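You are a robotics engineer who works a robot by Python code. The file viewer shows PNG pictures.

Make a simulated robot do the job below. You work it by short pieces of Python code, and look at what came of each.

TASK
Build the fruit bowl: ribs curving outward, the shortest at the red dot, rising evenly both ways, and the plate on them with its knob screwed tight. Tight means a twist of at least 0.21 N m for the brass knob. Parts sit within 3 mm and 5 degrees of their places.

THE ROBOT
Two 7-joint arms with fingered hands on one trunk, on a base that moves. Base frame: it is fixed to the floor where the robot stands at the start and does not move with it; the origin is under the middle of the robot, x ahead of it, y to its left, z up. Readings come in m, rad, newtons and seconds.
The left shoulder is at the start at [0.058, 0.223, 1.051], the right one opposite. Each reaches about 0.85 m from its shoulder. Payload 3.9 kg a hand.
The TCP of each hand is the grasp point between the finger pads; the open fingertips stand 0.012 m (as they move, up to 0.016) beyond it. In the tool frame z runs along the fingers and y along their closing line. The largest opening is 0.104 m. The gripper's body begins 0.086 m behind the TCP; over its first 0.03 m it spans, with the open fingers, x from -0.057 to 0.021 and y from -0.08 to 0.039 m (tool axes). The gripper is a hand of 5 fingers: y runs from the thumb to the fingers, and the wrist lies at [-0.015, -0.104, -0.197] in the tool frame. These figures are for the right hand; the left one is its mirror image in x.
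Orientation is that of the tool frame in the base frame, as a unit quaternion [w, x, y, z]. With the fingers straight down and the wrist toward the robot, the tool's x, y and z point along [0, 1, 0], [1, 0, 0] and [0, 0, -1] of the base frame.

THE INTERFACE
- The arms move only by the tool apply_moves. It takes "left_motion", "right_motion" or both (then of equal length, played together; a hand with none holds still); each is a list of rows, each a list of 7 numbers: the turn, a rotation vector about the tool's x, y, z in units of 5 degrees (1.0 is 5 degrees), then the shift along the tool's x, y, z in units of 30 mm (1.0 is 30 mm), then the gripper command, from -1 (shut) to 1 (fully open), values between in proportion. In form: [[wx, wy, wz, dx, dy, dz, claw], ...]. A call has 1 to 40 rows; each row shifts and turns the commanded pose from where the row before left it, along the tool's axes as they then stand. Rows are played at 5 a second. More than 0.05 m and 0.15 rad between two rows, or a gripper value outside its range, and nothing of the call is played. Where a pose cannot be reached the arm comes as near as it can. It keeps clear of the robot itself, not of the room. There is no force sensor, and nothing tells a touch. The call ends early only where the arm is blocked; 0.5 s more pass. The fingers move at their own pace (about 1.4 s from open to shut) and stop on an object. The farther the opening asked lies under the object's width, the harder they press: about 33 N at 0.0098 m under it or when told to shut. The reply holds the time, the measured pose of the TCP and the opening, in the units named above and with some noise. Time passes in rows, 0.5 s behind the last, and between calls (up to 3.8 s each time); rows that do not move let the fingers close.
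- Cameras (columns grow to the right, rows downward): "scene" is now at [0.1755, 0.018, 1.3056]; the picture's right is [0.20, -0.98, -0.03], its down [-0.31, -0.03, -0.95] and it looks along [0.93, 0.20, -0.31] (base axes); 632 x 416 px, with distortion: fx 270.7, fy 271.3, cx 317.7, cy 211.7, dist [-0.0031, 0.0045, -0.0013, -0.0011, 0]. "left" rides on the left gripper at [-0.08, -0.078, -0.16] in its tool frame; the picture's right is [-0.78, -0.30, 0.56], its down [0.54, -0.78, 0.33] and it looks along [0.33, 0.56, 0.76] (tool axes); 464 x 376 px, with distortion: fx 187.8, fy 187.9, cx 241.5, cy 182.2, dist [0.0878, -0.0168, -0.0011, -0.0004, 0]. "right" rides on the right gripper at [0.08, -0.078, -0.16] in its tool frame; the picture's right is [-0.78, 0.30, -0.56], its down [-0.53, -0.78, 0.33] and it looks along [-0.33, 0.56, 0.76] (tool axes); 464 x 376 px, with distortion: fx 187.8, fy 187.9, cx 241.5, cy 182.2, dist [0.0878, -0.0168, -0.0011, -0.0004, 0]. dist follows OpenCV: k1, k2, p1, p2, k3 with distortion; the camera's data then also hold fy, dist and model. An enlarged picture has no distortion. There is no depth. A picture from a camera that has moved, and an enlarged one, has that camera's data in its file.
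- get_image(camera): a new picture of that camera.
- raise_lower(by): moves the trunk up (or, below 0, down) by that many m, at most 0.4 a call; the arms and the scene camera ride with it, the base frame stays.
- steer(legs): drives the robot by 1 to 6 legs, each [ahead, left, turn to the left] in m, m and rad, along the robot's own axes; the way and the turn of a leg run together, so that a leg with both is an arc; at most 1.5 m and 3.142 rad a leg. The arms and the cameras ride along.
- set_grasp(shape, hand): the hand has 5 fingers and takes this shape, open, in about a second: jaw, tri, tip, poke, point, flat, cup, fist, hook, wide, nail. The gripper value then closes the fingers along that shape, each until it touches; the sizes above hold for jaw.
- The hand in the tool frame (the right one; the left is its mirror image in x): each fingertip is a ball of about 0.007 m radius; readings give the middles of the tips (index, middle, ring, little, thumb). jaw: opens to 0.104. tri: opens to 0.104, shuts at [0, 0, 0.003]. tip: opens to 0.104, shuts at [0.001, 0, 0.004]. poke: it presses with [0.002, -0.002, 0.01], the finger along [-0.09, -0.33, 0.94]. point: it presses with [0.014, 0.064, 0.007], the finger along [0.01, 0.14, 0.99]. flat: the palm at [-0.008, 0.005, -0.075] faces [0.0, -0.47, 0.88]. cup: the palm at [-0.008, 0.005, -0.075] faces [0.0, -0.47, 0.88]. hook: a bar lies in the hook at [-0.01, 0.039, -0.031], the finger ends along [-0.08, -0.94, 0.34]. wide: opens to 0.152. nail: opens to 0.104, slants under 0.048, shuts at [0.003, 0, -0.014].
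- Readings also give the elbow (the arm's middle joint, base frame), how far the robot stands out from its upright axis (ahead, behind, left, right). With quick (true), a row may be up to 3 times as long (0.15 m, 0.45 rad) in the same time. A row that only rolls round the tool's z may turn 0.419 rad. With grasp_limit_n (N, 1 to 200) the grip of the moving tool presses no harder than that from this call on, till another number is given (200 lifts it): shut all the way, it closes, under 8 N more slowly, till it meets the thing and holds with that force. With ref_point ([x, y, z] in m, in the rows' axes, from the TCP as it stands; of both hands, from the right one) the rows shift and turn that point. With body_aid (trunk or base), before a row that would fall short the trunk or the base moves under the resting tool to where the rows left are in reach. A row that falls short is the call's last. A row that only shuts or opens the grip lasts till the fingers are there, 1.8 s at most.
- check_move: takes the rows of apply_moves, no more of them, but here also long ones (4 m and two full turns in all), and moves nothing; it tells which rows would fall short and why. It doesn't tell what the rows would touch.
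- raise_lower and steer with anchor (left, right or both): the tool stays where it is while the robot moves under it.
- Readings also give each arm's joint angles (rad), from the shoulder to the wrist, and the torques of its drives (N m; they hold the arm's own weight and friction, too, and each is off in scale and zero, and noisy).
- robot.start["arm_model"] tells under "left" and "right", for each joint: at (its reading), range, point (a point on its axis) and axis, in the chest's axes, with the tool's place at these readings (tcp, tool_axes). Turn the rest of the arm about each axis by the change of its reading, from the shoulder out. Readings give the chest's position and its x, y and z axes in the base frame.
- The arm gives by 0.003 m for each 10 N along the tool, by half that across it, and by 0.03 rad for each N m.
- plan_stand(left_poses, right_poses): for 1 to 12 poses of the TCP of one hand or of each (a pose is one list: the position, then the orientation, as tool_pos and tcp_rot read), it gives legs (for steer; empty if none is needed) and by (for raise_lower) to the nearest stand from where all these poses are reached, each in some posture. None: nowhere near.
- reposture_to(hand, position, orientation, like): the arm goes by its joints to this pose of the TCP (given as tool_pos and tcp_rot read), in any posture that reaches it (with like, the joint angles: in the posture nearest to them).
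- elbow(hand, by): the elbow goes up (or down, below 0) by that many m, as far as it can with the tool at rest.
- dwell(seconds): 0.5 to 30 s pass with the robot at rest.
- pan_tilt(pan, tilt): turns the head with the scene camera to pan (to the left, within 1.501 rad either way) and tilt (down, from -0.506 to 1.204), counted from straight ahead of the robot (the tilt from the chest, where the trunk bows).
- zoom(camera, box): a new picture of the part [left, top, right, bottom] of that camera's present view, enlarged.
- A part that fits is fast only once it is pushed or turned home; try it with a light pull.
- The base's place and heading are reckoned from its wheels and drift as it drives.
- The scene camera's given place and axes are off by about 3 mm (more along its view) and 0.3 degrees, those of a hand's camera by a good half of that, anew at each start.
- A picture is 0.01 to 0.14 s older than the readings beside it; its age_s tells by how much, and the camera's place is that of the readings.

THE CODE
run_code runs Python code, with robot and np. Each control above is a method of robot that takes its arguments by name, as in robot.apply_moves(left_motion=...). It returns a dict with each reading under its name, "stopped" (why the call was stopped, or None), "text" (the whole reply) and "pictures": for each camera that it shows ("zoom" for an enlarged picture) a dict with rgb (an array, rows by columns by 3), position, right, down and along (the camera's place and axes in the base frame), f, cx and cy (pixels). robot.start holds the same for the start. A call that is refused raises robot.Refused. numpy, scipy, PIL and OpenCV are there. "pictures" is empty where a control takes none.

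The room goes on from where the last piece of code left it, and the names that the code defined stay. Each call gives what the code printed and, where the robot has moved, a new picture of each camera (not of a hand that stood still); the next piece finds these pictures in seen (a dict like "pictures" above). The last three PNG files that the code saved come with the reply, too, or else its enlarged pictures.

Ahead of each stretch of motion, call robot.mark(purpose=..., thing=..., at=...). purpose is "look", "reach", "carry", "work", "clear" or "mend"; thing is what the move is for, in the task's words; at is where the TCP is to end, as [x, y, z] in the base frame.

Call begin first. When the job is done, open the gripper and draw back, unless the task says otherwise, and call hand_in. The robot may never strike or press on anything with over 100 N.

Request:
begin()

```text
The code runs in /workdir/runs/start0.
clock: 0.0
left_tool_pos: [0.5147, 0.1459, 0.9805]
left_tcp_rot: [0.0, 0.706, 0.708, 0.0]
left_width: 0.1038
left_shape: jaw
left_fingertips: [[-0.006, 0.0584, 0.0034], [0.0103, 0.0586, 0.0033], [0.0269, 0.0599, 0.0003], [0.0426, 0.0567, -0.0189], [0.0005, -0.0588, 0.002]]
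left_joint angles: [1.438, 0.534, -0.733, 1.986, 0.881, -2.012, 0.944]
left_joint torques: [17.06, 1.32, 6.07, 3.21, -0.67, 0.27, -0.07]
left_elbow: [0.3366, 0.3766, 0.9787]
right_tool_pos: [0.4584, -0.2078, 0.9991]
right_tcp_rot: [-0.001, 0.707, 0.707, -0.001]
right_width: 0.1038
right_shape: jaw
right_fingertips: [[0.0058, 0.0582, 0.0027], [-0.0111, 0.0588, 0.0037], [-0.0282, 0.0587, 0.0006], [-0.043, 0.0569, -0.0191], [-0.0004, -0.058, 0.0026]]
right_joint angles: [1.464, 0.784, -0.665, 2.175, 1.126, -2.012, 1.0]
right_joint torques: [10.28, 3.84, 7.05, 0.18, -0.94, 0.53, 0.03]
right_elbow: [0.2928, -0.4467, 1.0013]
trunk travel left (down, up): [-0.175, 0.216]
robot x, y, heading: [-0.0001, -0.0023, 0.001]
stands out: [0.59, 0.423, 0.455, 0.523]
chest position: [0.0214, -0.0002, 1.057]
chest axes: [[0.9857, 0.0001, -0.1686], [0.0, 1.0, 0.0004], [0.1686, -0.0004, 0.9857]]
head pan, tilt: [0.201, 0.148]
at 0 s; pictures: scene, right, left
```

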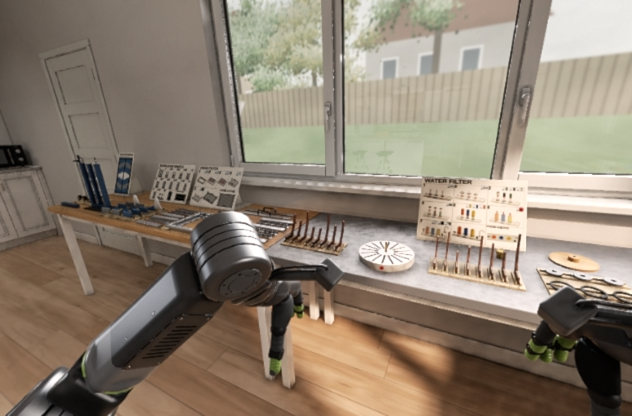

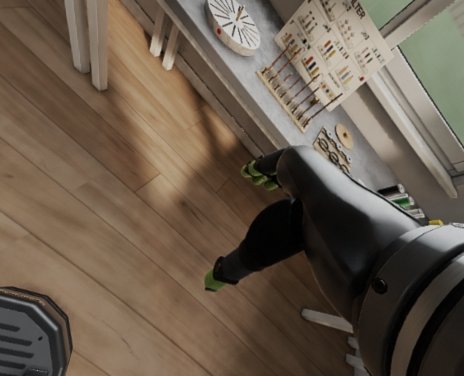

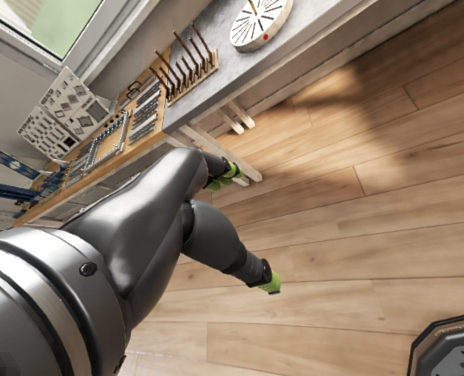

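```python
import json
print(robot.start.keys())
print(robot.start["arm_model"])
for k,v in robot.start["pictures"].items():
    print(k,{a:b for a,b in v.items() if a!='rgb'})
from PIL import Image
def save(p,name):
    Image.fromarray(p['rgb']).save(name)
z=robot.zoom(camera="scene",box=[270,170,450,290]); save(z['pictures']['zoom'],'z1.png')
print({a:b for a,b in z['pictures']['zoom'].items() if a!='rgb'}, z['pictures']['zoom']['rgb'].shape)
z=robot.zoom(camera="scene",box=[400,165,560,300]); save(z['pictures']['zoom'],'z2.png')
z=robot.zoom(camera="scene",box=[500,220,632,320]); save(z['pictures']['zoom'],'z3.png')
```

```text
dict_keys(['stopped', 'text', 'clock', 'left_tool_pos', 'left_tcp_rot', 'left_width', 'left_shape', 'left_fingertips', 'left_joint angles', 'left_joint torques', 'left_elbow', 'right_tool_pos', 'right_tcp_rot', 'right_width', 'right_shape', 'right_fingertips', 'right_joint angles', 'right_joint torques', 'right_elbow', 'trunk travel left (down, up)', 'robot x, y, heading', 'stands out', 'chest position', 'chest axes', 'head pan, tilt', 'pictures', 'arm_model'])
{'left': {'at': [1.4378, 0.53407, -0.73234, 1.98688, 0.88174, -2.01271, 0.94457], 'range': [[-1.15192, 2.96706], [-0.40143, 2.56563], [-2.56563, 2.56563], [0.03491, 2.51327], [-2.86234, 2.86234], [-2.00713, 2.00713], [-3.00197, 3.00197]], 'point': [[0.0377, 0.1539, 0.0003], [0.0377, 0.2234, 0.0003], [0.1216, 0.2735, -0.0108], [0.326, 0.3787, -0.0227], [0.3502, 0.3125, 0.0465], [0.361, 0.162, 0.1862], [0.401, 0.162, 0.1485]], 'axis': [[-0.0001, -1.0, 0.0004], [0.1305, 0.0003, 0.9914], [-0.8534, -0.509, 0.1125], [0.288, -0.6403, -0.7121], [-0.0526, 0.7319, -0.6793], [-0.5549, -0.587, -0.5895], [-0.728, -0.0003, 0.6856]], 'slides': [False, False, False, False, False, False, False], 'tcp': [0.4972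, 0.147, 0.0095], 'tool_axes': [[-0.001, 1.0, -0.0006], [0.9856, 0.0011, 0.1688], [0.1688, -0.0004, -0.9856]]}, 'right': {'at': [1.46503, 0.78365, -0.66532, 2.17433, 1.12486, -2.01219, 0.99938], 'range': [[-1.15192, 2.96706], [-0.40143, 2.56563], [-2.56563, 2.56563], [0.03491, 2.51327], [-2.86234, 2.86234], [-2.00713, 2.00713], [-3.00197, 3.00197]], 'point': [[0.0377, -0.1532, 0.0004], [0.0377, -0.2227, 0.0004], [0.1069, -0.292, -0.0067], [0.2788, -0.4452, -0.0088], [0.2985, -0.3782, 0.0612], [0.3035, -0.2217, 0.1945], [0.3435, -0.2218, 0.1568]], 'axis': [[-0.0001, -1.0, 0.0004], [-0.1035, -0.0003, -0.9946], [0.7045, -0.7059, -0.0731], [-0.4885, -0.5571, 0.6716], [0.0239, 0.7609, 0.6485], [0.5763, -0.5405, 0.6129], [0.7284, -0.0003, -0.6852]], 'slides': [False, False, False, False, False, False, False], 'tcp': [0.4398, -0.2068, 0.0178], 'tool_axes': [[0.0, 1.0, -0.0005], [0.9856, 0.0001, 0.1694], [0.1694, -0.0005, -0.9856]]}}
scene {'position': array([0.1755, 0.018 , 1.3056]), 'right': array([ 0.1962, -0.98  , -0.0339]), 'down': array([-0.3094, -0.0291, -0.9505]), 'along': array([ 0.9305,  0.197 , -0.309 ]), 'f': 270.7, 'cx': 317.7, 'cy': 211.7, 'fy': 271.3, 'dist': array([-0.0031,  0.0045, -0.0013, -0.0011,  0.    ]), 'model': 'radial', 'age_s': 0.031}
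right {'position': array([ 0.381, -0.128,  1.159]), 'right': array([ 0.2976, -0.7763,  0.5558]), 'down': array([-0.7773, -0.5349, -0.331 ]), 'along': array([ 0.5542, -0.3336, -0.7626]), 'f': 187.8, 'cx': 241.5, 'cy': 182.2, 'fy': 187.9, 'dist': array([ 0.0878, -0.0168, -0.0011, -0.0004,  0.    ]), 'model': 'radial', 'age_s': 0.034}
left {'position': array([0.4375, 0.0664, 1.14  ]), 'right': array([-0.2966, -0.776 , -0.5566]), 'down': array([-0.7773,  0.5348, -0.3313]), 'along': array([ 0.5548,  0.3344, -0.7618]), 'f': 187.8, 'cx': 241.5, 'cy': 182.2, 'fy': 187.9, 'dist': array([ 0.0878, -0.0168, -0.0011, -0.0004,  0.    ]), 'model': 'radial', 'age_s': 0.014}
{'position': array([0.1755, 0.018 , 1.3056]), 'right': array([ 0.1962, -0.98  , -0.0339]), 'down': array([-0.3094, -0.0291, -0.9505]), 'along': array([ 0.9305,  0.197 , -0.309 ]), 'f': 936.0, 'cx': 168.9, 'cy': 143.7, 'age_s': 0.031} (415, 632, 3)
at 0 s; pictures: z1.png, z2.png, z3.png
```

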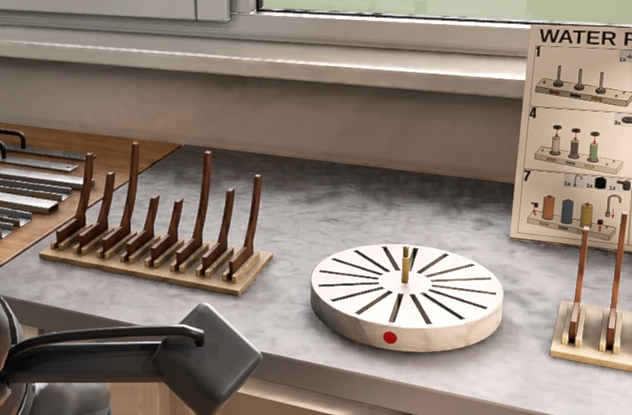

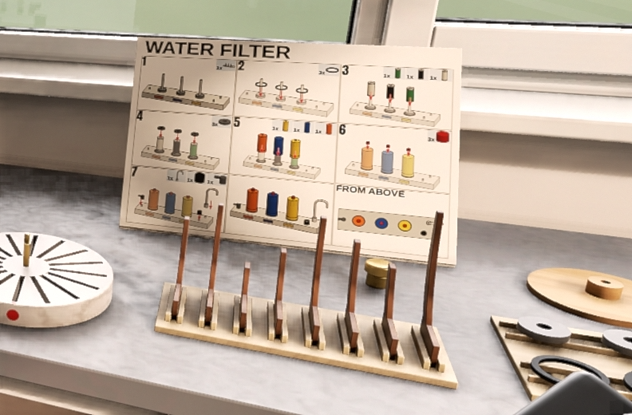

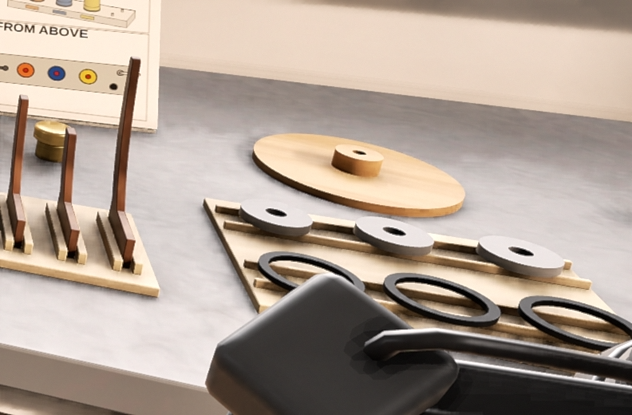

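```python
def zoom(cam,box,name=None):
    z=robot.zoom(camera=cam,box=box)['pictures']['zoom']
    if name: save(z,name)
    return z
S0={}
S0['L']=zoom("scene",[275,205,355,258],'z1.png')
S0['B']=zoom("scene",[350,228,422,276],'z2.png')
S0['R']=zoom("scene",[422,224,532,296],'z3.png')
for k,v in S0.items(): print(k,v['f'],v['cx'],v['cy'],v['rgb'].shape)
```

```text
L 2122.9 337.0 52.3 (415, 632, 3)
B 2339.2 -275.2 -141.0 (415, 632, 3)
R 1547.5 -597.1 -69.4 (415, 632, 3)
at 0 s; pictures: z1.png, z2.png, z3.png
```

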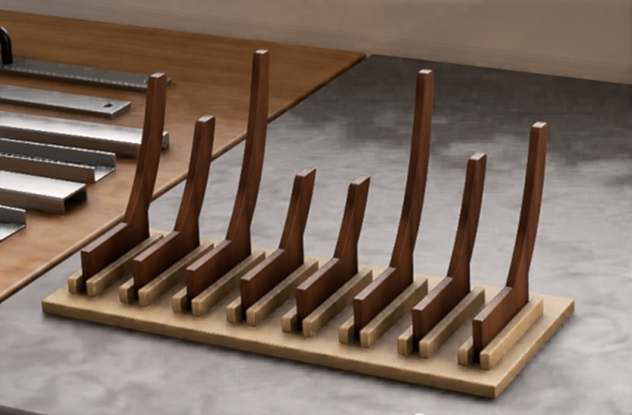

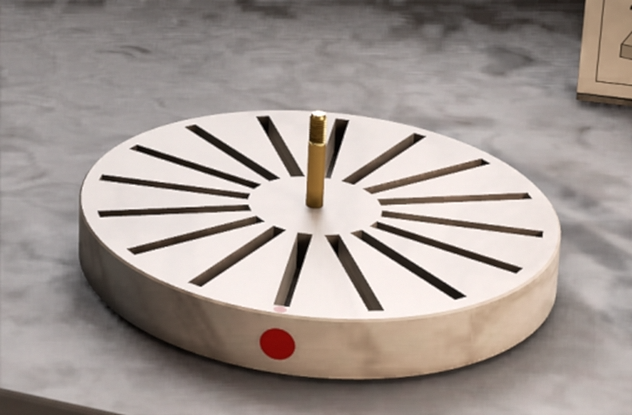

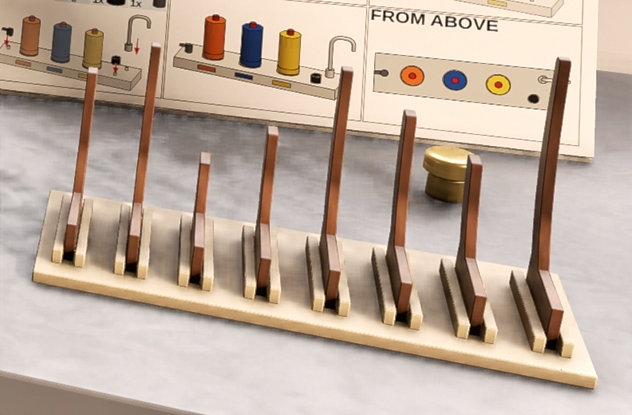

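```python
import cv2
from scipy.spatial.transform import Rotation as Rot
def Rcam(p): return np.array([p['right'],p['down'],p['along']])
def ray(p,uv):
    uv=np.array(uv,float)
    if 'dist' in p:
        K=np.array([[p['f'],0,p['cx']],[0,p.get('fy',p['f']),p['cy']],[0,0,1]])
        n=cv2.undistortPoints(uv.reshape(1,1,2),K,np.array(p['dist'],float)).ravel()
    else: n=np.array([(uv[0]-p['cx'])/p['f'],(uv[1]-p['cy'])/p['f']])
    d=Rcam(p).T@np.array([n[0],n[1],1.]); return np.array(p['position'],float),d/np.linalg.norm(d)
def proj(p,X):
    X=np.atleast_2d(np.array(X,float)); c=(X-p['position'])@Rcam(p).T
    x=c[:,0]/c[:,2]; y=c[:,1]/c[:,2]
    if 'dist' in p:
        k1,k2,p1,p2,k3=p['dist']; r2=x*x+y*y; g=1+k1*r2+k2*r2*r2+k3*r2**3
        x,y=x*g+2*p1*x*y+p2*(r2+2*x*x), y*g+p1*(r2+2*y*y)+2*p2*x*y
    return np.stack([p['f']*x+p['cx'],p.get('fy',p['f'])*y+p['cy']],1)
def tri(obs):
    A=np.zeros((3,3));b=np.zeros(3);rs=[]
    for p,uv in obs:
        o,d=ray(p,uv);M=np.eye(3)-np.outer(d,d);A+=M;b+=M@o;rs.append((o,M))
    X=np.linalg.solve(A,b);return X,[round(float(np.linalg.norm(M@(X-o))),4) for o,M in rs]
def onz(p,uv,z):
    o,d=ray(p,uv);return o+d*(z-o[2])/d[2]
S0['lh']=zoom("left",[215,0,305,73],'z1.png')
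S0['rh']=zoom("right",[190,0,280,73],'z2.png')
S0['rh2']=zoom("right",[245,30,375,185],'z3.png')
```

```text
at 0 s; pictures: z1.png, z2.png, z3.png
```

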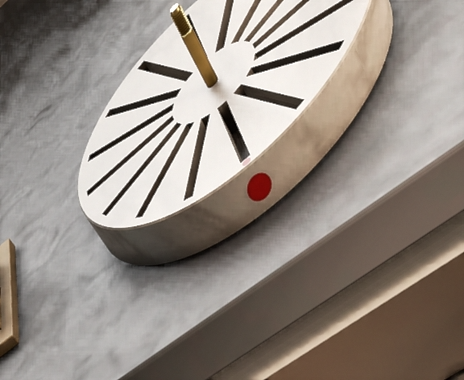

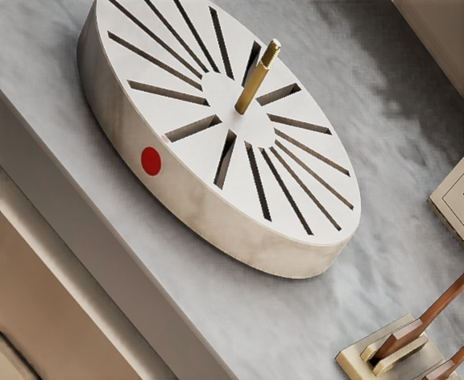

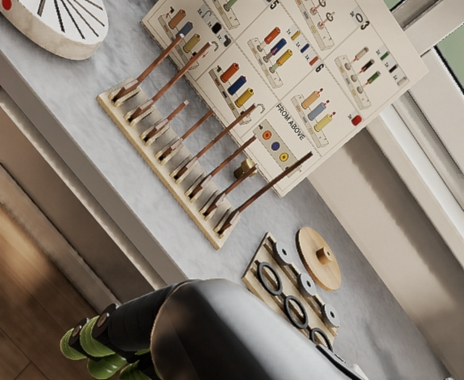

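```python
print('dot',tri([(S0['B'],(277,343)),(S0['lh'],(259.5,187)),(S0['rh'],(151,161))]))
print('post top',tri([(S0['B'],(318,114)),(S0['lh'],(176,7)),(S0['rh'],(276,44))]))
print('post base',tri([(S0['B'],(315,204)),(S0['lh'],(212,82)),(S0['rh'],(239,109))]))
```

```text
dot (array([ 1.07907259, -0.02393727,  0.79804704]), [0.0022, 0.0018, 0.0024])
post top (array([ 1.1827692 , -0.04294073,  0.85767601]), [0.0028, 0.0022, 0.0021])
post base (array([ 1.18439647, -0.04270341,  0.81227553]), [0.002, 0.0017, 0.0024])
at 0 s; pictures: none, as the robot has not moved
```

```python
zt=0.785
print('base bottom edge', onz(S0['B'],(330,378),zt))
for n,uv in dict(fl=(43,312),fr=(496,399),br=(574,312)).items(): print('Lrack',n,onz(S0['L'],uv,zt))
for n,uv in dict(fl=(33,281),fr=(597,388)).items(): print('Rrack',n,onz(S0['R'],uv,zt))
print('Rrack fr',tri([(S0['R'],(597,381)),(S0['rh2'],(219,248))]))
print('Rrack fl',tri([(S0['R'],(33,274)),(S0['rh2'],(97,96))]))
print('knob',onz(S0['R'],(447,194),zt))
print('card',onz(S0['R'],(594,160),zt),onz(S0['B'],(577,98),zt))
sc=robot.start['pictures']['scene']
for uv in [(573,262),(345,268),(400,283),(500,308),(320,213),(520,238),(600,250),(290,240)]: print(uv,onz(sc,uv,zt))
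print('tallest tip',tri([(S0['R'],(564,59)),(S0['rh2'],(309,153))]))
im=Image.fromarray(sc['rgb']).resize((1264,832),Image.LANCZOS); im.save('a.png')
```

```text
base bottom edge [ 1.07420254 -0.04404255  0.785     ]
Lrack fl [1.2467958  0.42543685 0.785     ]
Lrack fr [1.17334375 0.15055423 0.785     ]
Lrack br [1.28516959 0.11996124 0.785     ]
Rrack fl [ 1.08537617 -0.18386213  0.785     ]
Rrack fr [ 1.01241642 -0.46178631  0.785     ]
Rrack fr (array([ 0.97727634, -0.44106907,  0.81136974]), [0.0004, 0.0004])
Rrack fl (array([ 1.09665436, -0.18613422,  0.78473844]), [0.0011, 0.0011])
knob [ 1.24084922 -0.47676624  0.785     ]
card [ 1.30820089 -0.5962426   0.785     ] [ 1.38270585 -0.18478322  0.785     ]
(573, 262) [ 1.23756083 -0.71981782  0.785     ]
(345, 268) [1.08009099 0.11189961 0.785     ]
(400, 283) [ 1.00584914 -0.08187543  0.785     ]
(500, 308) [ 0.91477517 -0.35115892  0.785     ]
(320, 213) [1.71931184 0.33073806 0.785     ]
(520, 238) [ 1.45096116 -0.6402146   0.785     ]
(600, 250) [ 1.35900239 -0.88310692  0.785     ]
(290, 240) [1.30507511 0.39647904 0.785     ]
tallest tip (array([ 1.15543058, -0.4846894 ,  0.92015866]), [0.001, 0.001])
at 0 s; pictures: a.png
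```

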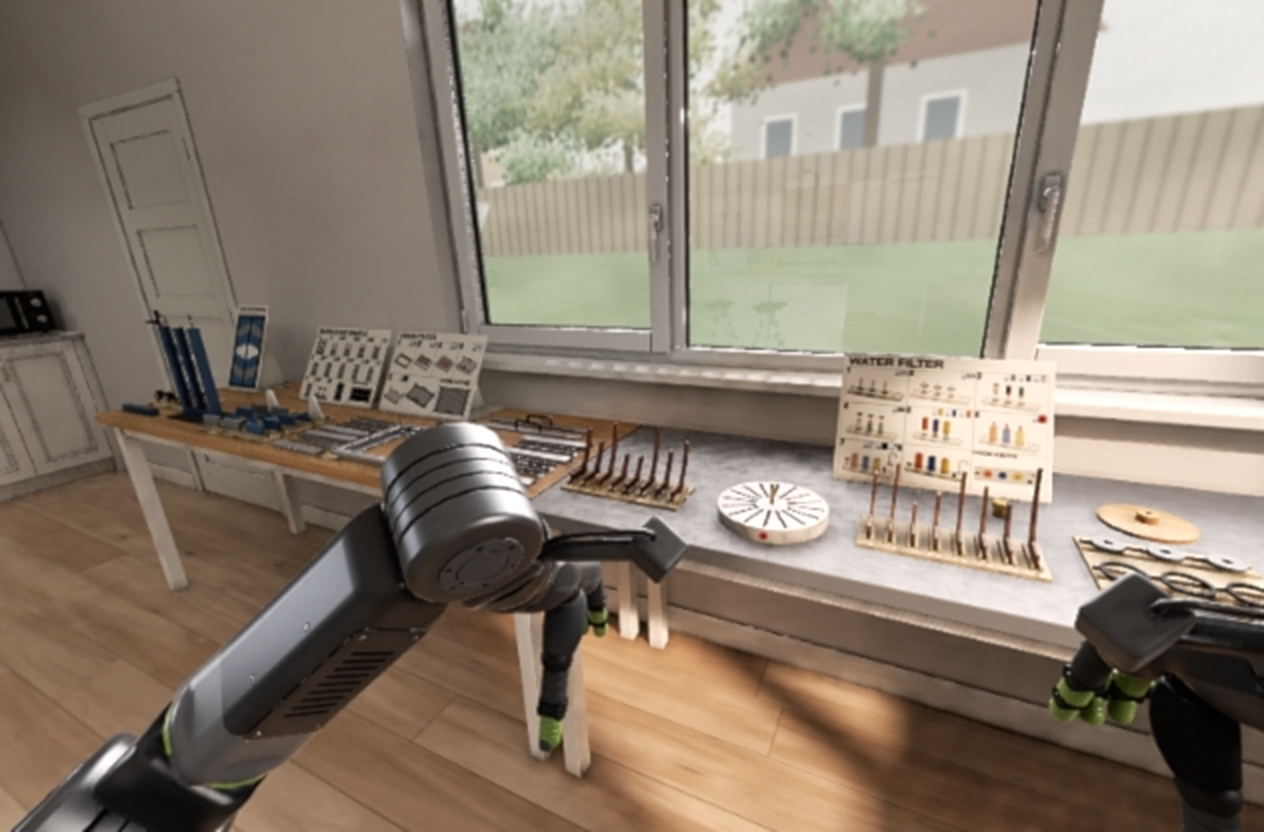

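```python
import time,os
print(os.cpu_count())
AM=robot.start['arm_model']
def rotm(ax,a):
    x,y,z=ax;c=np.cos(a);s=np.sin(a);C=1-c
    return np.array([[c+x*x*C,x*y*C-z*s,x*z*C+y*s],[y*x*C+z*s,c+y*y*C,y*z*C-x*s],[z*x*C-y*s,z*y*C+x*s,c+z*z*C]])
MOD={}
for h in AM:
    m=AM[h];ax=np.array(m['axis']);ax/=np.linalg.norm(ax,axis=1)[:,None]
    MOD[h]=dict(at=np.array(m['at']),rng=np.array(m['range']),pt=np.array(m['point']),ax=ax,tcp=np.array(m['tcp']),R=Rot.from_matrix(np.array(m['tool_axes']).T).as_matrix())
def fk(h,q):
    m=MOD[h];R=np.eye(3);t=np.zeros(3);P=[];A=[]
    for i in range(7):
        p=R@m['pt'][i]+t;a=R@m['ax'][i];P.append(p);A.append(a)
        Q=rotm(a,q[i]-m['at'][i]);R=Q@R;t=Q@(t-p)+p
    return R@m['tcp']+t,R@m['R'],np.array(P),np.array(A)
def ik(h,p,R,q0,it=60,marg=0.0):
    m=MOD[h];q=np.array(q0,float);lo=m['rng'][:,0]+marg;hi=m['rng'][:,1]-marg
    q=np.clip(q,lo,hi)
    for k in range(it):
        t,Q,P,A=fk(h,q);e=np.r_[p-t,0.3*Rot.from_matrix(R@Q.T).as_rotvec()]
        if np.linalg.norm(e)<3e-4: return q,True
        J=np.vstack([np.cross(A,t-P).T,0.3*A.T])
        free=np.ones(7,bool)
        for _ in range(3):
            Jf=J*free;dq=Jf.T@np.linalg.solve(Jf@Jf.T+1e-4*np.eye(6),e)
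            bad=((q<=lo+1e-6)&(dq<0))|((q>=hi-1e-6)&(dq>0))
            if not bad.any():break
            free&=~bad
        n=np.abs(dq).max()
        if n>0.3:dq*=0.3/n
        q=np.clip(q+dq,lo,hi)
    return q,False
def Rdown(yaw):
    # tool y points along heading yaw, z down
    y=np.array([np.cos(yaw),np.sin(yaw),0]);z=np.array([0,0,-1.]);return np.stack([np.cross(y,z),y,z],1)
t,Q,P,A=fk('right',MOD['right']['at'])
print(np.round((P-t)@Q,3));print(np.round(A@Q,3))
print(np.linalg.norm(np.diff(P,axis=0),axis=1))
t,Q,P,A=fk('right',np.zeros(7));print(np.round(P,3),np.round(A,2),t,Q.round(2))
```

```text
2
[[ 0.054 -0.399 -0.051]
 [-0.016 -0.399 -0.051]
 [-0.085 -0.332 -0.032]
 [-0.238 -0.163 -0.001]
 [-0.171 -0.132 -0.067]
 [-0.015 -0.104 -0.197]
 [-0.015 -0.071 -0.153]]
[[-1.    -0.     0.   ]
 [ 0.    -0.27   0.963]
 [-0.706  0.682  0.192]
 [-0.557 -0.368 -0.744]
 [ 0.761  0.133 -0.635]
 [-0.541  0.672 -0.506]
 [ 0.     0.602  0.799]]
[0.0695     0.09819134 0.23026997 0.09887917 0.20563594 0.05496635]
[[ 0.038 -0.153  0.   ]
 [ 0.038 -0.223  0.   ]
 [ 0.038 -0.223 -0.098]
 [ 0.058 -0.223 -0.327]
 [ 0.039 -0.223 -0.424]
 [ 0.039 -0.223 -0.63 ]
 [ 0.039 -0.223 -0.685]] [[-0. -1.  0.]
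 [-1.  0. -0.]
 [ 0. -0. -1.]
 [-0. -1.  0.]
 [ 0. -0. -1.]
 [-0. -1.  0.]
 [ 0. -0. -1.]] [ 0.00410855 -0.20787935 -0.8500866 ] [[ 0.   0.8 -0.6]
 [ 1.  -0.  -0. ]
 [-0.  -0.6 -0.8]]
at 0 s; pictures: none, as the robot has not moved
```

```python
rng=np.random.default_rng(0)
def chestT(z,pitch,x=0.02): return np.array([x,0,z]),rotm([0,1,0],pitch)
def reach(h,p,R,ch,seeds,marg=0.08):
    pc=ch[1].T@(p-ch[0]);Rc=ch[1].T@R
    for s in seeds:
        q,ok=ik(h,pc,Rc,s,it=40,marg=marg)
        if ok: return q
    return None
m=MOD['right']
seeds=[m['at']]+[rng.uniform(m['rng'][:,0],m['rng'][:,1]) for _ in range(5)]
t0=time.time()
yaws=np.arange(-180,180,20)
print('yaw      ',' '.join('%4d'%y for y in yaws))
for cz,pit in [(1.15,0.1),(1.26,0.0)]:
  for D in [0.45,0.55]:
    ch=chestT(cz,pit);print(cz,D)
    for nm,p in dict(rack1=[D+0.04,-0.2,.87],rack8=[D+0.04,-0.43,.87],far=[D+.11,0,.89],near=[D-.11,0,.85],rt=[D,-.11,.87],lf=[D,.11,.87]).items():
        s='';last=None
        for y in yaws:
            q=reach('right',np.array(p),Rdown(np.radians(y)),ch,([last] if last is not None else [])+seeds)
            if q is not None:last=q
            s+='    #' if q is not None else '    .'
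        print('%-8s'%nm,s)
print(time.time()-t0)
```

```text
yaw       -180 -160 -140 -120 -100  -80  -60  -40  -20    0   20   40   60   80  100  120  140  160
1.15 0.45
rack1        #    #    #    #    #    #    #    #    #    #    #    #    #    #    #    #    #    #
rack8        #    #    #    #    #    #    #    #    #    #    #    #    #    #    #    #    #    #
far          .    .    .    .    #    #    #    #    #    #    #    #    #    #    #    #    #    .
near         #    #    #    #    #    .    .    #    #    #    #    #    #    #    #    #    #    #
rt           #    #    #    #    #    #    #    #    #    #    #    #    #    #    #    #    #    #
lf           #    .    .    .    .    .    #    #    #    #    #    #    #    #    #    #    #    #
1.15 0.55
rack1        .    .    #    #    #    #    #    #    #    #    #    #    #    #    #    #    #    .
rack8        .    .    #    #    #    #    #    #    #    #    #    #    #    #    .    .    .    .
far          .    .    .    .    .    .    #    #    #    #    #    #    #    #    .    .    .    .
near         #    #    #    #    .    .    #    #    #    #    #    #    #    #    #    #    #    #
rt           #    #    #    #    #    #    #    #    #    #    #    #    #    #    #    #    #    #
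lf           .    .    .    .    .    .    .    #    #    #    #    #    #    #    #    #    .    .
1.26 0.45
rack1        #    #    #    #    #    #    #    #    #    #    #    #    #    #    #    #    #    #
rack8        #    #    #    #    #    #    #    #    #    #    #    #    #    #    #    #    #    #
far          .    .    .    .    .    #    #    #    #    #    #    #    #    #    #    #    .    .
near         #    #    #    #    #    .    .    #    #    #    #    #    #    #    #    #    #    #
rt           #    #    #    #    #    #    #    #    #    #    #    #    #    #    #    #    #    #
lf           .    .    .    .    .    .    .    #    #    #    #    #    #    #    #    #    #    #
1.26 0.55
rack1        .    .    .    #    #    #    #    #    #    #    #    #    #    #    #    #    .    .
rack8        .    .    .    #    #    #    #    #    #    #    #    #    #    .    .    .    .    .
far          .    .    .    .    .    .    .    #    #    #    #    #    #    .    .    .    .    .
near         #    #    #    #    #    #    #    #    #    #    #    #    #    #    #    #    #    #
rt           .    .    #    #    #    #    #    #    #    #    #    #    #    #    #    #    #    .
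lf           .    .    .    .    .    .    .    #    #    #    #    #    #    #    #    .    .    .
27.39617657661438
at 0 s; pictures: none, as the robot has not moved
```

```python
rp=robot.start['pictures']['right'];lp=robot.start['pictures']['left']
for z in [0.1,0.2,0.3]:
    print(z,[onz(rp,uv,z).round(3) for uv in [(2,288),(45,296),(68,322),(70,360)]],[onz(lp,uv,z).round(3) for uv in [(462,315),(440,322),(412,345),(408,370)]])
print('leg',onz(sc,(288,387),0),onz(sc,(274,378),0),onz(sc,(329,323),0))
print('right legs',onz(rp,(303,312),0),onz(rp,(98,88),0))
print('wall',onz(sc,(400,345),0),onz(sc,(520,385),0))
# bench edge: triangulate as line from planes
def plane(p,a,b):
    o,d1=ray(p,a);_,d2=ray(p,b);n=np.cross(d1,d2);n/=np.linalg.norm(n);return n,n@o
for pp,a,b in [(S0['lh'],(119,379),(463,114)),(S0['rh'],(1,92),(238,378)),(S0['R'],(0,372),(250,413))]:
    A_,B_=onz(pp,a,zt),onz(pp,b,zt);print(A_,B_,np.arctan2(*(B_-A_)[[0,1]]), A_[:2]@[0.966,-0.257],B_[:2]@[0.966,-0.257])
zoom("right",[0,250,150,376],'z1.png');zoom("scene",[250,250,560,416],'z2.png');
```

```text
0.1 [array([0.253, 0.068, 0.1  ]), array([ 0.261, -0.045,  0.1  ]), array([ 0.21 , -0.156,  0.1  ]), array([ 0.122, -0.232,  0.1  ])] [array([ 0.261, -0.034,  0.1  ]), array([0.257, 0.03 , 0.1  ]), array([0.218, 0.145, 0.1  ]), array([0.164, 0.199, 0.1  ])]
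0.2 [array([0.265, 0.05 , 0.2  ]), array([ 0.272, -0.053,  0.2  ]), array([ 0.226, -0.154,  0.2  ]), array([ 0.147, -0.222,  0.2  ])] [array([ 0.278, -0.025,  0.2  ]), array([0.274, 0.034, 0.2  ]), array([0.239, 0.137, 0.2  ]), array([0.19 , 0.187, 0.2  ])]
0.3 [array([0.277, 0.031, 0.3  ]), array([ 0.283, -0.061,  0.3  ]), array([ 0.243, -0.151,  0.3  ]), array([ 0.171, -0.212,  0.3  ])] [array([ 0.295, -0.015,  0.3  ]), array([0.291, 0.037, 0.3  ]), array([0.26, 0.13, 0.3 ]), array([0.217, 0.174, 0.3  ])]
leg [1.17972362 0.42251102 0.        ] [1.21785077 0.51389295 0.        ] [1.68658691 0.28590306 0.        ]
right legs [ 0.5698314  -1.46762167  0.        ] [1.19457576 0.42438305 0.        ]
wall [ 1.56377433 -0.17486924  0.        ] [ 1.39142021 -0.75178299  0.        ]
[1.05044809 0.10110209 0.785     ] [ 1.01093116 -0.11940144  0.785     ] -2.9642628359147176 0.9887496214332467 1.0072456682926225
[1.04498763 0.05984885 0.785     ] [ 0.99099301 -0.14006343  0.785     ] -2.8777954672215063 0.9940768960962695 0.9932955464580632
[ 0.98111274 -0.14824882  0.785     ] [ 0.96113037 -0.27283806  0.785     ] -2.9825610407363246 0.9858548509435249 0.9985713152959725
at 0 s; pictures: z1.png, z2.png
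```

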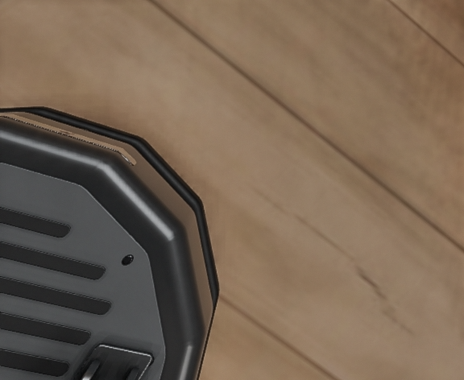

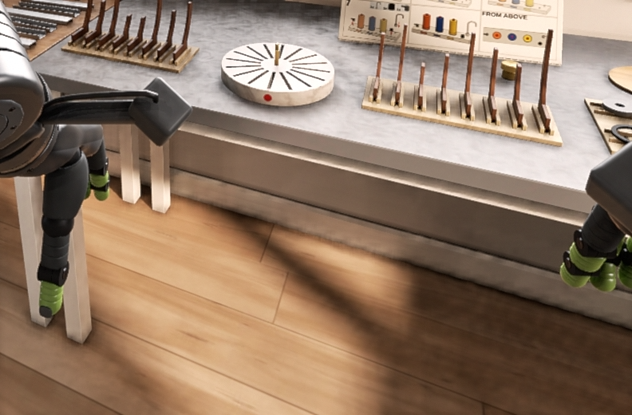

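```python
def leg_to(dx,dy,th):
    if abs(th)<1e-6: return [dx,dy,0.]
    V=np.array([[np.sin(th)/th,-(1-np.cos(th))/th],[(1-np.cos(th))/th,np.sin(th)/th]])
    a=np.linalg.solve(V,[dx,dy]);return [float(a[0]),float(a[1]),float(th)]
robot.mark(purpose="reach",thing="ribs in the racks",at=[1.11,-0.24,1.13])
r=robot.raise_lower(by=0.13);print(r['stopped'])
r=robot.steer(legs=[leg_to(0.72,0.082,-0.261)]);print(r['stopped'])
r=robot.pan_tilt(pan=0.0,tilt=0.95);print(r['text'])
last=r
```

```text
None
None
clock: 8.5
left_tool_pos: [1.2716, 0.074, 1.1109]
left_tcp_rot: [-0.002, 0.799, 0.601, -0.001]
left_width: 0.1038
left_shape: jaw
left_fingertips: [[-0.006, 0.0584, 0.0034], [0.0103, 0.0586, 0.0033], [0.0269, 0.0599, 0.0003], [0.0426, 0.0567, -0.0189], [0.0005, -0.0588, 0.002]]
left_joint angles: [1.232, 0.435, -0.648, 1.843, 0.724, -1.993, 0.778]
left_joint torques: [17.64, 0.98, 5.87, 3.91, -0.58, 0.38, -0.05]
left_elbow: [1.1312, 0.3275, 1.0934]
right_tool_pos: [1.1207, -0.2506, 1.1289]
right_tcp_rot: [0.0, 0.8, 0.6, 0.001]
right_width: 0.1038
right_shape: jaw
right_fingertips: [[0.0058, 0.0582, 0.0027], [-0.0111, 0.0588, 0.0037], [-0.0282, 0.0587, 0.0006], [-0.043, 0.0569, -0.0191], [-0.0004, -0.058, 0.0026]]
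right_joint angles: [1.265, 0.71, -0.635, 2.053, 0.991, -1.984, 0.874]
right_joint torques: [11.02, 3.82, 7.32, 0.88, -0.91, 0.61, 0.08]
right_elbow: [0.8733, -0.4071, 1.1209]
trunk travel left (down, up): [-0.305, 0.087]
robot x, y, heading: [0.7349, 0.0787, -0.284]
stands out: [0.59, 0.364, 0.425, 0.506]
chest position: [0.719, 0.082, 1.1905]
chest axes: [[0.9594, -0.2805, -0.0303], [0.2806, 0.9598, 0.0004], [0.029, -0.0089, 0.9995]]
head pan, tilt: [0.0, 0.948]
at 9 s; pictures: scene, right, left
```

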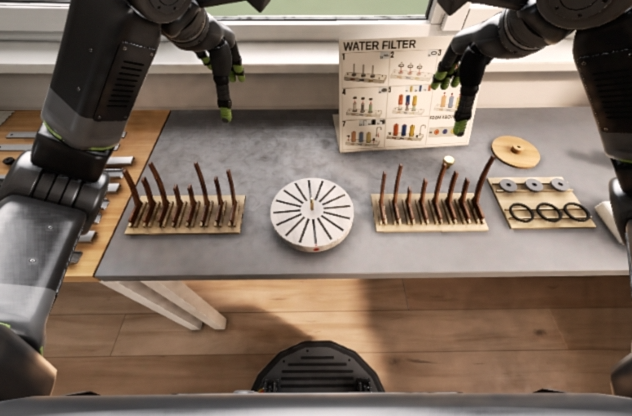

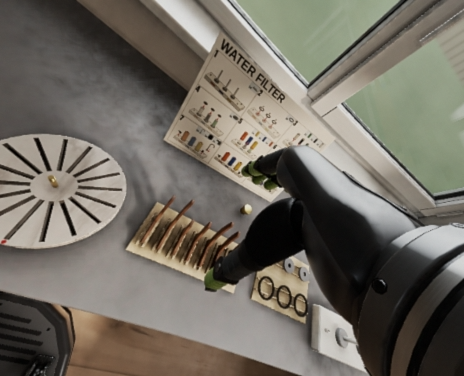

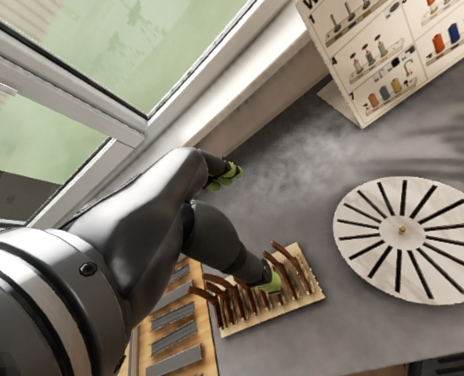

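```python
S1={}
S1['B']=zoom("scene",[250,172,376,258],'z1.png')
S1['Br']=zoom("right",[0,125,140,255],'z2.png')
S1['Bl']=zoom("left",[324,170,464,310],'z3.png')
for k,v in S1.items(): print(k,v['position'],v['f'],v['cx'],v['cy'],v['rgb'].shape)
S1['sc']=seen['scene'];S1['r']=seen['right'];S1['l']=seen['left']
```

```text
B [0.8133 0.0549 1.3888] 1307.2 338.3 191.3 (415, 632, 3)
Br [ 1.0668 -0.1528  1.2878] 567.4 674.6 167.1 (380, 464, 3)
Bl [1.1776 0.018  1.2713] 531.7 -168.3 33.7 (380, 464, 3)
at 9 s; pictures: z1.png, z2.png, z3.png
```

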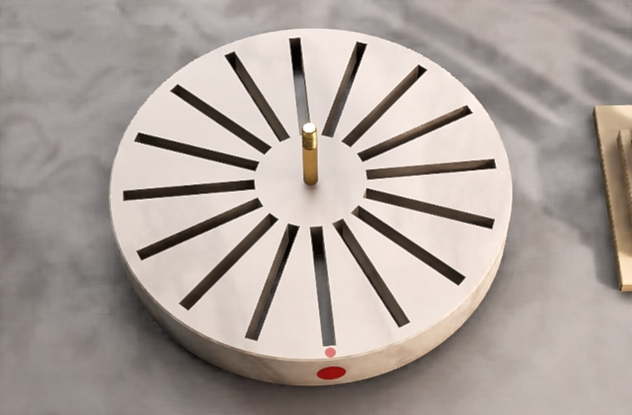

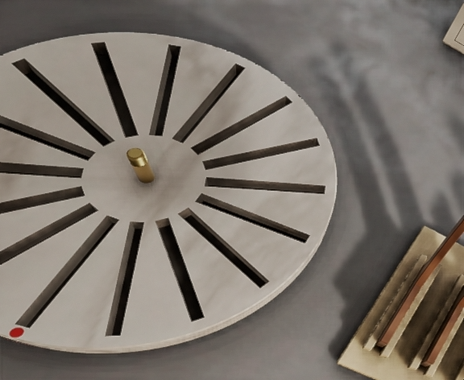

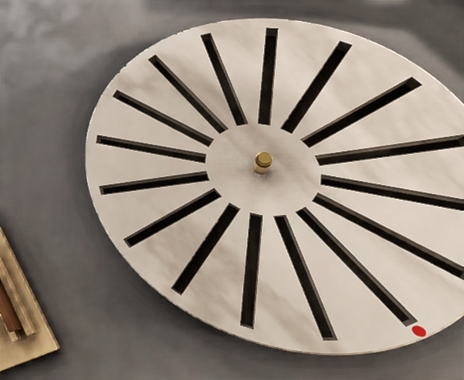

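```python
S1['L']=zoom("scene",[115,155,250,242],'z1.png')
S1['R']=zoom("scene",[365,150,500,238],'z2.png')
S1['Rr']=zoom("right",[120,190,250,298],'z3.png')
S1['Ll']=zoom("left",[185,230,330,345],'z4.png')
```

```text
at 9 s; pictures: z2.png, z3.png, z4.png
```

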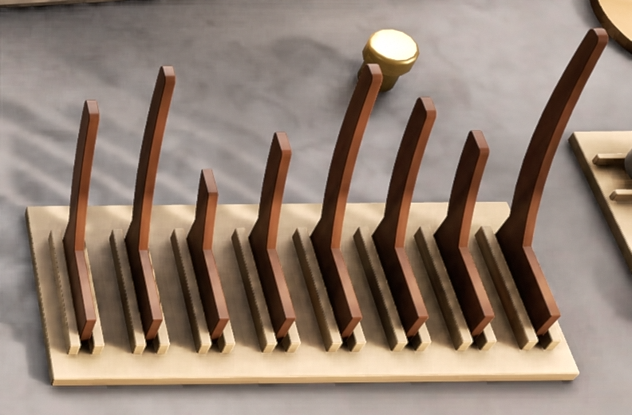

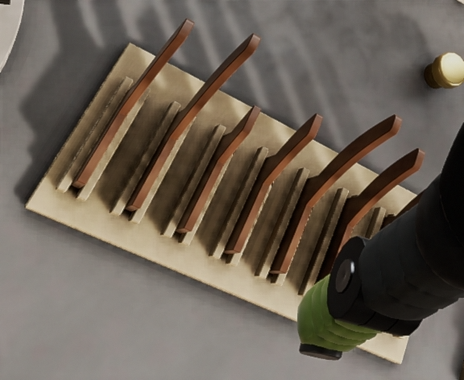

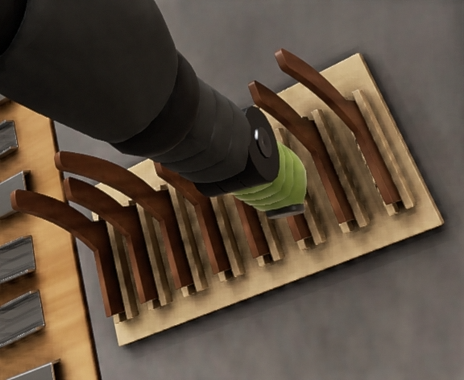

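```python
a=zoom("left",[385,235,462,298],'z1.png')
b=zoom("scene",[185,160,250,240],'z2.png')
c=zoom("scene",[115,155,200,240],'z3.png')
S1['Bl2']=a;S1['L2']=b;S1['L1']=c
```

```text
at 9 s; pictures: z1.png, z2.png, z3.png
```

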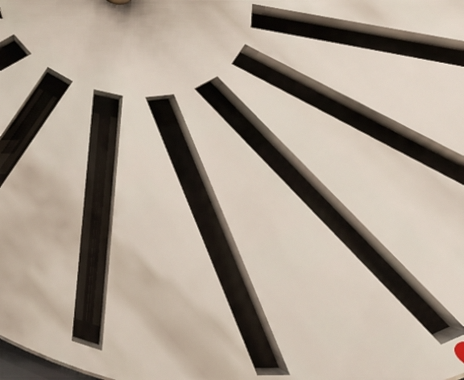

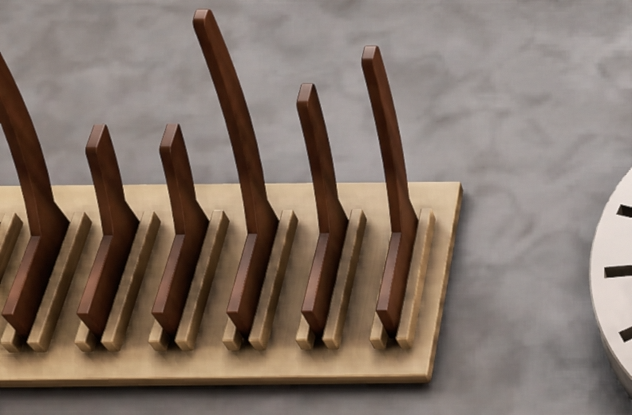

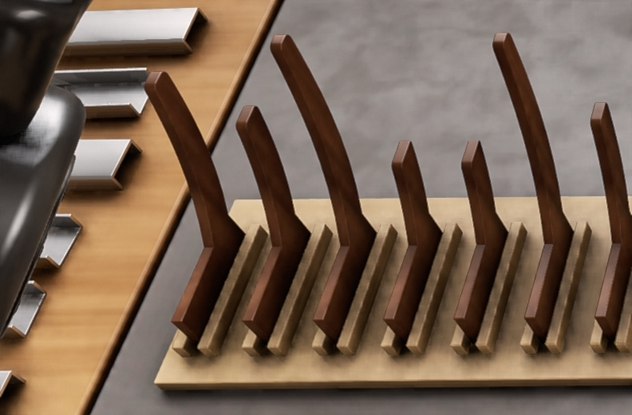

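```python
from scipy.optimize import least_squares
from scipy.ndimage import map_coordinates,gaussian_filter
from PIL import ImageDraw
CAL={c:np.zeros(6) for c in ['scene','left','right']}
def cal(p,c,d=None):
    d=CAL[c] if d is None else d
    R=Rcam(p);q=dict(p);R2=Rot.from_rotvec(d[:3]).as_matrix().T@R
    q['right'],q['down'],q['along']=R2;q['position']=np.array(p['position'])+R.T@d[3:];return q
def gray(p,s=0.8):
    key='_g%s'%s
    if key not in p: p[key]=gaussian_filter(p['rgb'].astype(float).mean(2),s)
    return p[key]
def slotpts(b,n=7):
    # b: cx,cy,z,yaw0,rin,rout,w ; returns points, tangent, outward normal (dark->bright)
    P=[];T=[];N=[];I=[]
    for k in range(16):
        a=b[3]+k*np.pi/8;e=np.array([np.cos(a),np.sin(a),0]);t=np.array([-np.sin(a),np.cos(a),0]);c=np.array(b[:3])
        for s in (-1,1):
            for r in np.linspace(b[4]+0.005,b[5]-0.005,n): P.append(c+e*r+s*t*b[6]/2);T.append(e);N.append(s*t);I.append(k)
        for s,r in ((-1,b[4]),(1,b[5])):
            for o in (-0.0012,0.0012): P.append(c+e*r+t*o);T.append(t);N.append(s*e);I.append(k)
    return np.array(P),np.array(T),np.array(N),np.array(I)
def findedges(p,pc,P,T,N,rad,thr=4,G=None):
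    uv=proj(pc,P);t=proj(pc,P+1e-3*T)-uv;t/=np.linalg.norm(t,axis=1)[:,None]+1e-9;n=np.stack([-t[:,1],t[:,0]],1)
    sg=np.sign(((proj(pc,P+1e-3*N)-uv)*n).sum(1));n*=sg[:,None]
    G=gray(p) if G is None else G;H,W=G.shape
    s=np.arange(-rad,rad+.01,0.25)
    prof=0
    for o in(-1.5,0,1.5):
        xy=uv[:,None,:]+s[None,:,None]*n[:,None,:]+o*t[:,None,:]
        prof=prof+map_coordinates(G,[xy[...,1],xy[...,0]],order=1,mode='nearest')/3
    g=np.gradient(gaussian_filter(prof,(0,1.5)),0.25,axis=1);i=g.argmax(1);gm=g.max(1)
    ok=(gm>thr)&(i>1)&(i<len(s)-2)&(uv[:,0]>rad+2)&(uv[:,0]<W-rad-2)&(uv[:,1]>rad+2)&(uv[:,1]<H-rad-2)
    return uv+s[i][:,None]*n,n,ok
def draw(p,pc,segs=(),pts=(),name='a.png',sc=2,col=(0,255,0)):
    im=Image.fromarray(p['rgb']);im=im.resize((im.width*sc,im.height*sc),Image.BICUBIC);d=ImageDraw.Draw(im)
    for S in segs:
        uv=(proj(pc,S)+.5)*sc-.5;d.line([tuple(x) for x in uv],fill=col,width=1)
    if len(pts):
        for u in (proj(pc,pts)+.5)*sc-.5:d.ellipse([u[0]-1.5,u[1]-1.5,u[0]+1.5,u[1]+1.5],fill=(0,255,255))
    if name: im.save(name)
    return im
def slotsegs(b):
    S=[]
    for k in range(16):
        a=b[3]+k*np.pi/8;e=np.array([np.cos(a),np.sin(a),0]);t=np.array([-np.sin(a),np.cos(a),0]);c=np.array(b[:3])
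        S.append(np.array([c+e*r+s*t*b[6]/2 for r,s in((b[4],-1),(b[5],-1),(b[5],1),(b[4],1),(b[4],-1))]))
    return S
c0,e=tri([(S1['B'],(310.5,181)),(S1['Br'],(146,177)),(S1['Bl'],(262,169))]);print(c0,e)
print('top',tri([(S1['B'],(309,128.5)),(S1['Br'],(134,154)),(S1['Bl'],(263.5,159))]))
d0,e=tri([(S1['B'],(330.3,352)),(S1['Br'],(16.5,332)),(S1['Bl'],(419,331))]);print(d0,e)
print(np.linalg.norm(d0-c0),np.arctan2(*(d0-c0)[[1,0]]))
for uv in [(329,345),(317,227),(324,345),(335,345)]: print(np.linalg.norm(onz(S1['B'],uv,c0[2])-c0),onz(S1['B'],uv,c0[2]))
```

```text
[ 1.20059257 -0.04370676  0.80852003] [0.0021, 0.0021, 0.0023]
top (array([ 1.20107707, -0.04354056,  0.85377098]), [0.0013, 0.0008, 0.0013])
[ 1.09855164 -0.02502927  0.8087708 ] [0.0015, 0.0016, 0.0019]
0.10373650497831433 2.9605574750654635
0.10086087530991662 [ 1.10164471 -0.02415588  0.80852003]
0.03126447624996743 [ 1.17000535 -0.03723458  0.80852003]
0.10067096042736151 [ 1.10233952 -0.02177549  0.80852003]
0.10116856174916311 [ 1.10081094 -0.02701233  0.80852003]
at 9 s; pictures: none, as the robot has not moved
```

```python
b=np.array([*c0,2.9606,0.0315,0.101,0.0066])
views=[('scene',S1['B']),('right',S1['Br']),('left',S1['Bl']),('left',S1['Bl2'])]
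SIG={'scene':np.r_[[np.radians(.3)]*3,.003,.003,.005],'left':np.r_[[np.radians(.17)]*3,.0017,.0017,.0025],'right':np.r_[[np.radians(.17)]*3,.0017,.0017,.0025]}
cams=['scene','left','right']
x=np.r_[b,np.zeros(18)]
for rad in [9,6,4,3,3]:
    b=x[:7];E=[]
    P,T,N,I=slotpts(b)
    for c,p in views:
        i=cams.index(c);E.append(findedges(p,cal(p,c,x[7+6*i:13+6*i]),P,T,N,rad*(1.5 if p is S1['Bl2'] else 1)))
    def res(x):
        P=slotpts(x[:7])[0];out=[]
        for (c,p),(uv,n,ok) in zip(views,E):
            i=cams.index(c);out.append((((proj(cal(p,c,x[7+6*i:13+6*i]),P)-uv)*n).sum(1))[ok])
        return np.r_[np.concatenate(out),np.concatenate([2*x[7+6*i:13+6*i]/SIG[c] for i,c in enumerate(cams)])]
    s=least_squares(res,x,loss='soft_l1',f_scale=0.7,x_scale=1e-3);x=s.x
    print(rad,x[:7].round(4),np.median(np.abs(s.fun[:-18])),len(s.fun))
for i,c in enumerate(cams): CAL[c]=x[7+6*i:13+6*i].copy();print(c,np.degrees(CAL[c][:3]).round(2),(CAL[c][3:]*1000).round(1))
B=x[:7].copy()
for j,(c,p) in enumerate([views[0],views[1],views[3]]): draw(p,cal(p,c),slotsegs(B),name='z%d.png'%j)
```

```text
9 [ 1.2013 -0.0442  0.8113  2.9603  0.03    0.0999  0.0065] 0.12310796395222773 912
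6 [ 1.2013 -0.0441  0.8111  2.9603  0.03    0.1     0.0065] 0.030869334216954075 914
4 [ 1.2013 -0.0441  0.811   2.9603  0.03    0.1     0.0065] 0.02159188082915329 916
3 [ 1.2013 -0.0441  0.811   2.9603  0.03    0.0999  0.0065] 0.01599767115397456 918
3 [ 1.2013 -0.0441  0.811   2.9603  0.03    0.1     0.0065] 0.02369386864211326 918
scene [0.14 0.09 0.09] [ 0.6 -0.9  3. ]
left [ 0.01 -0.03 -0.  ] [-0.4  0.4  1.1]
right [-0.01 -0.   -0.03] [ 0.3  0.4 -0.5]
at 9 s; pictures: z0.png, z1.png, z2.png
```

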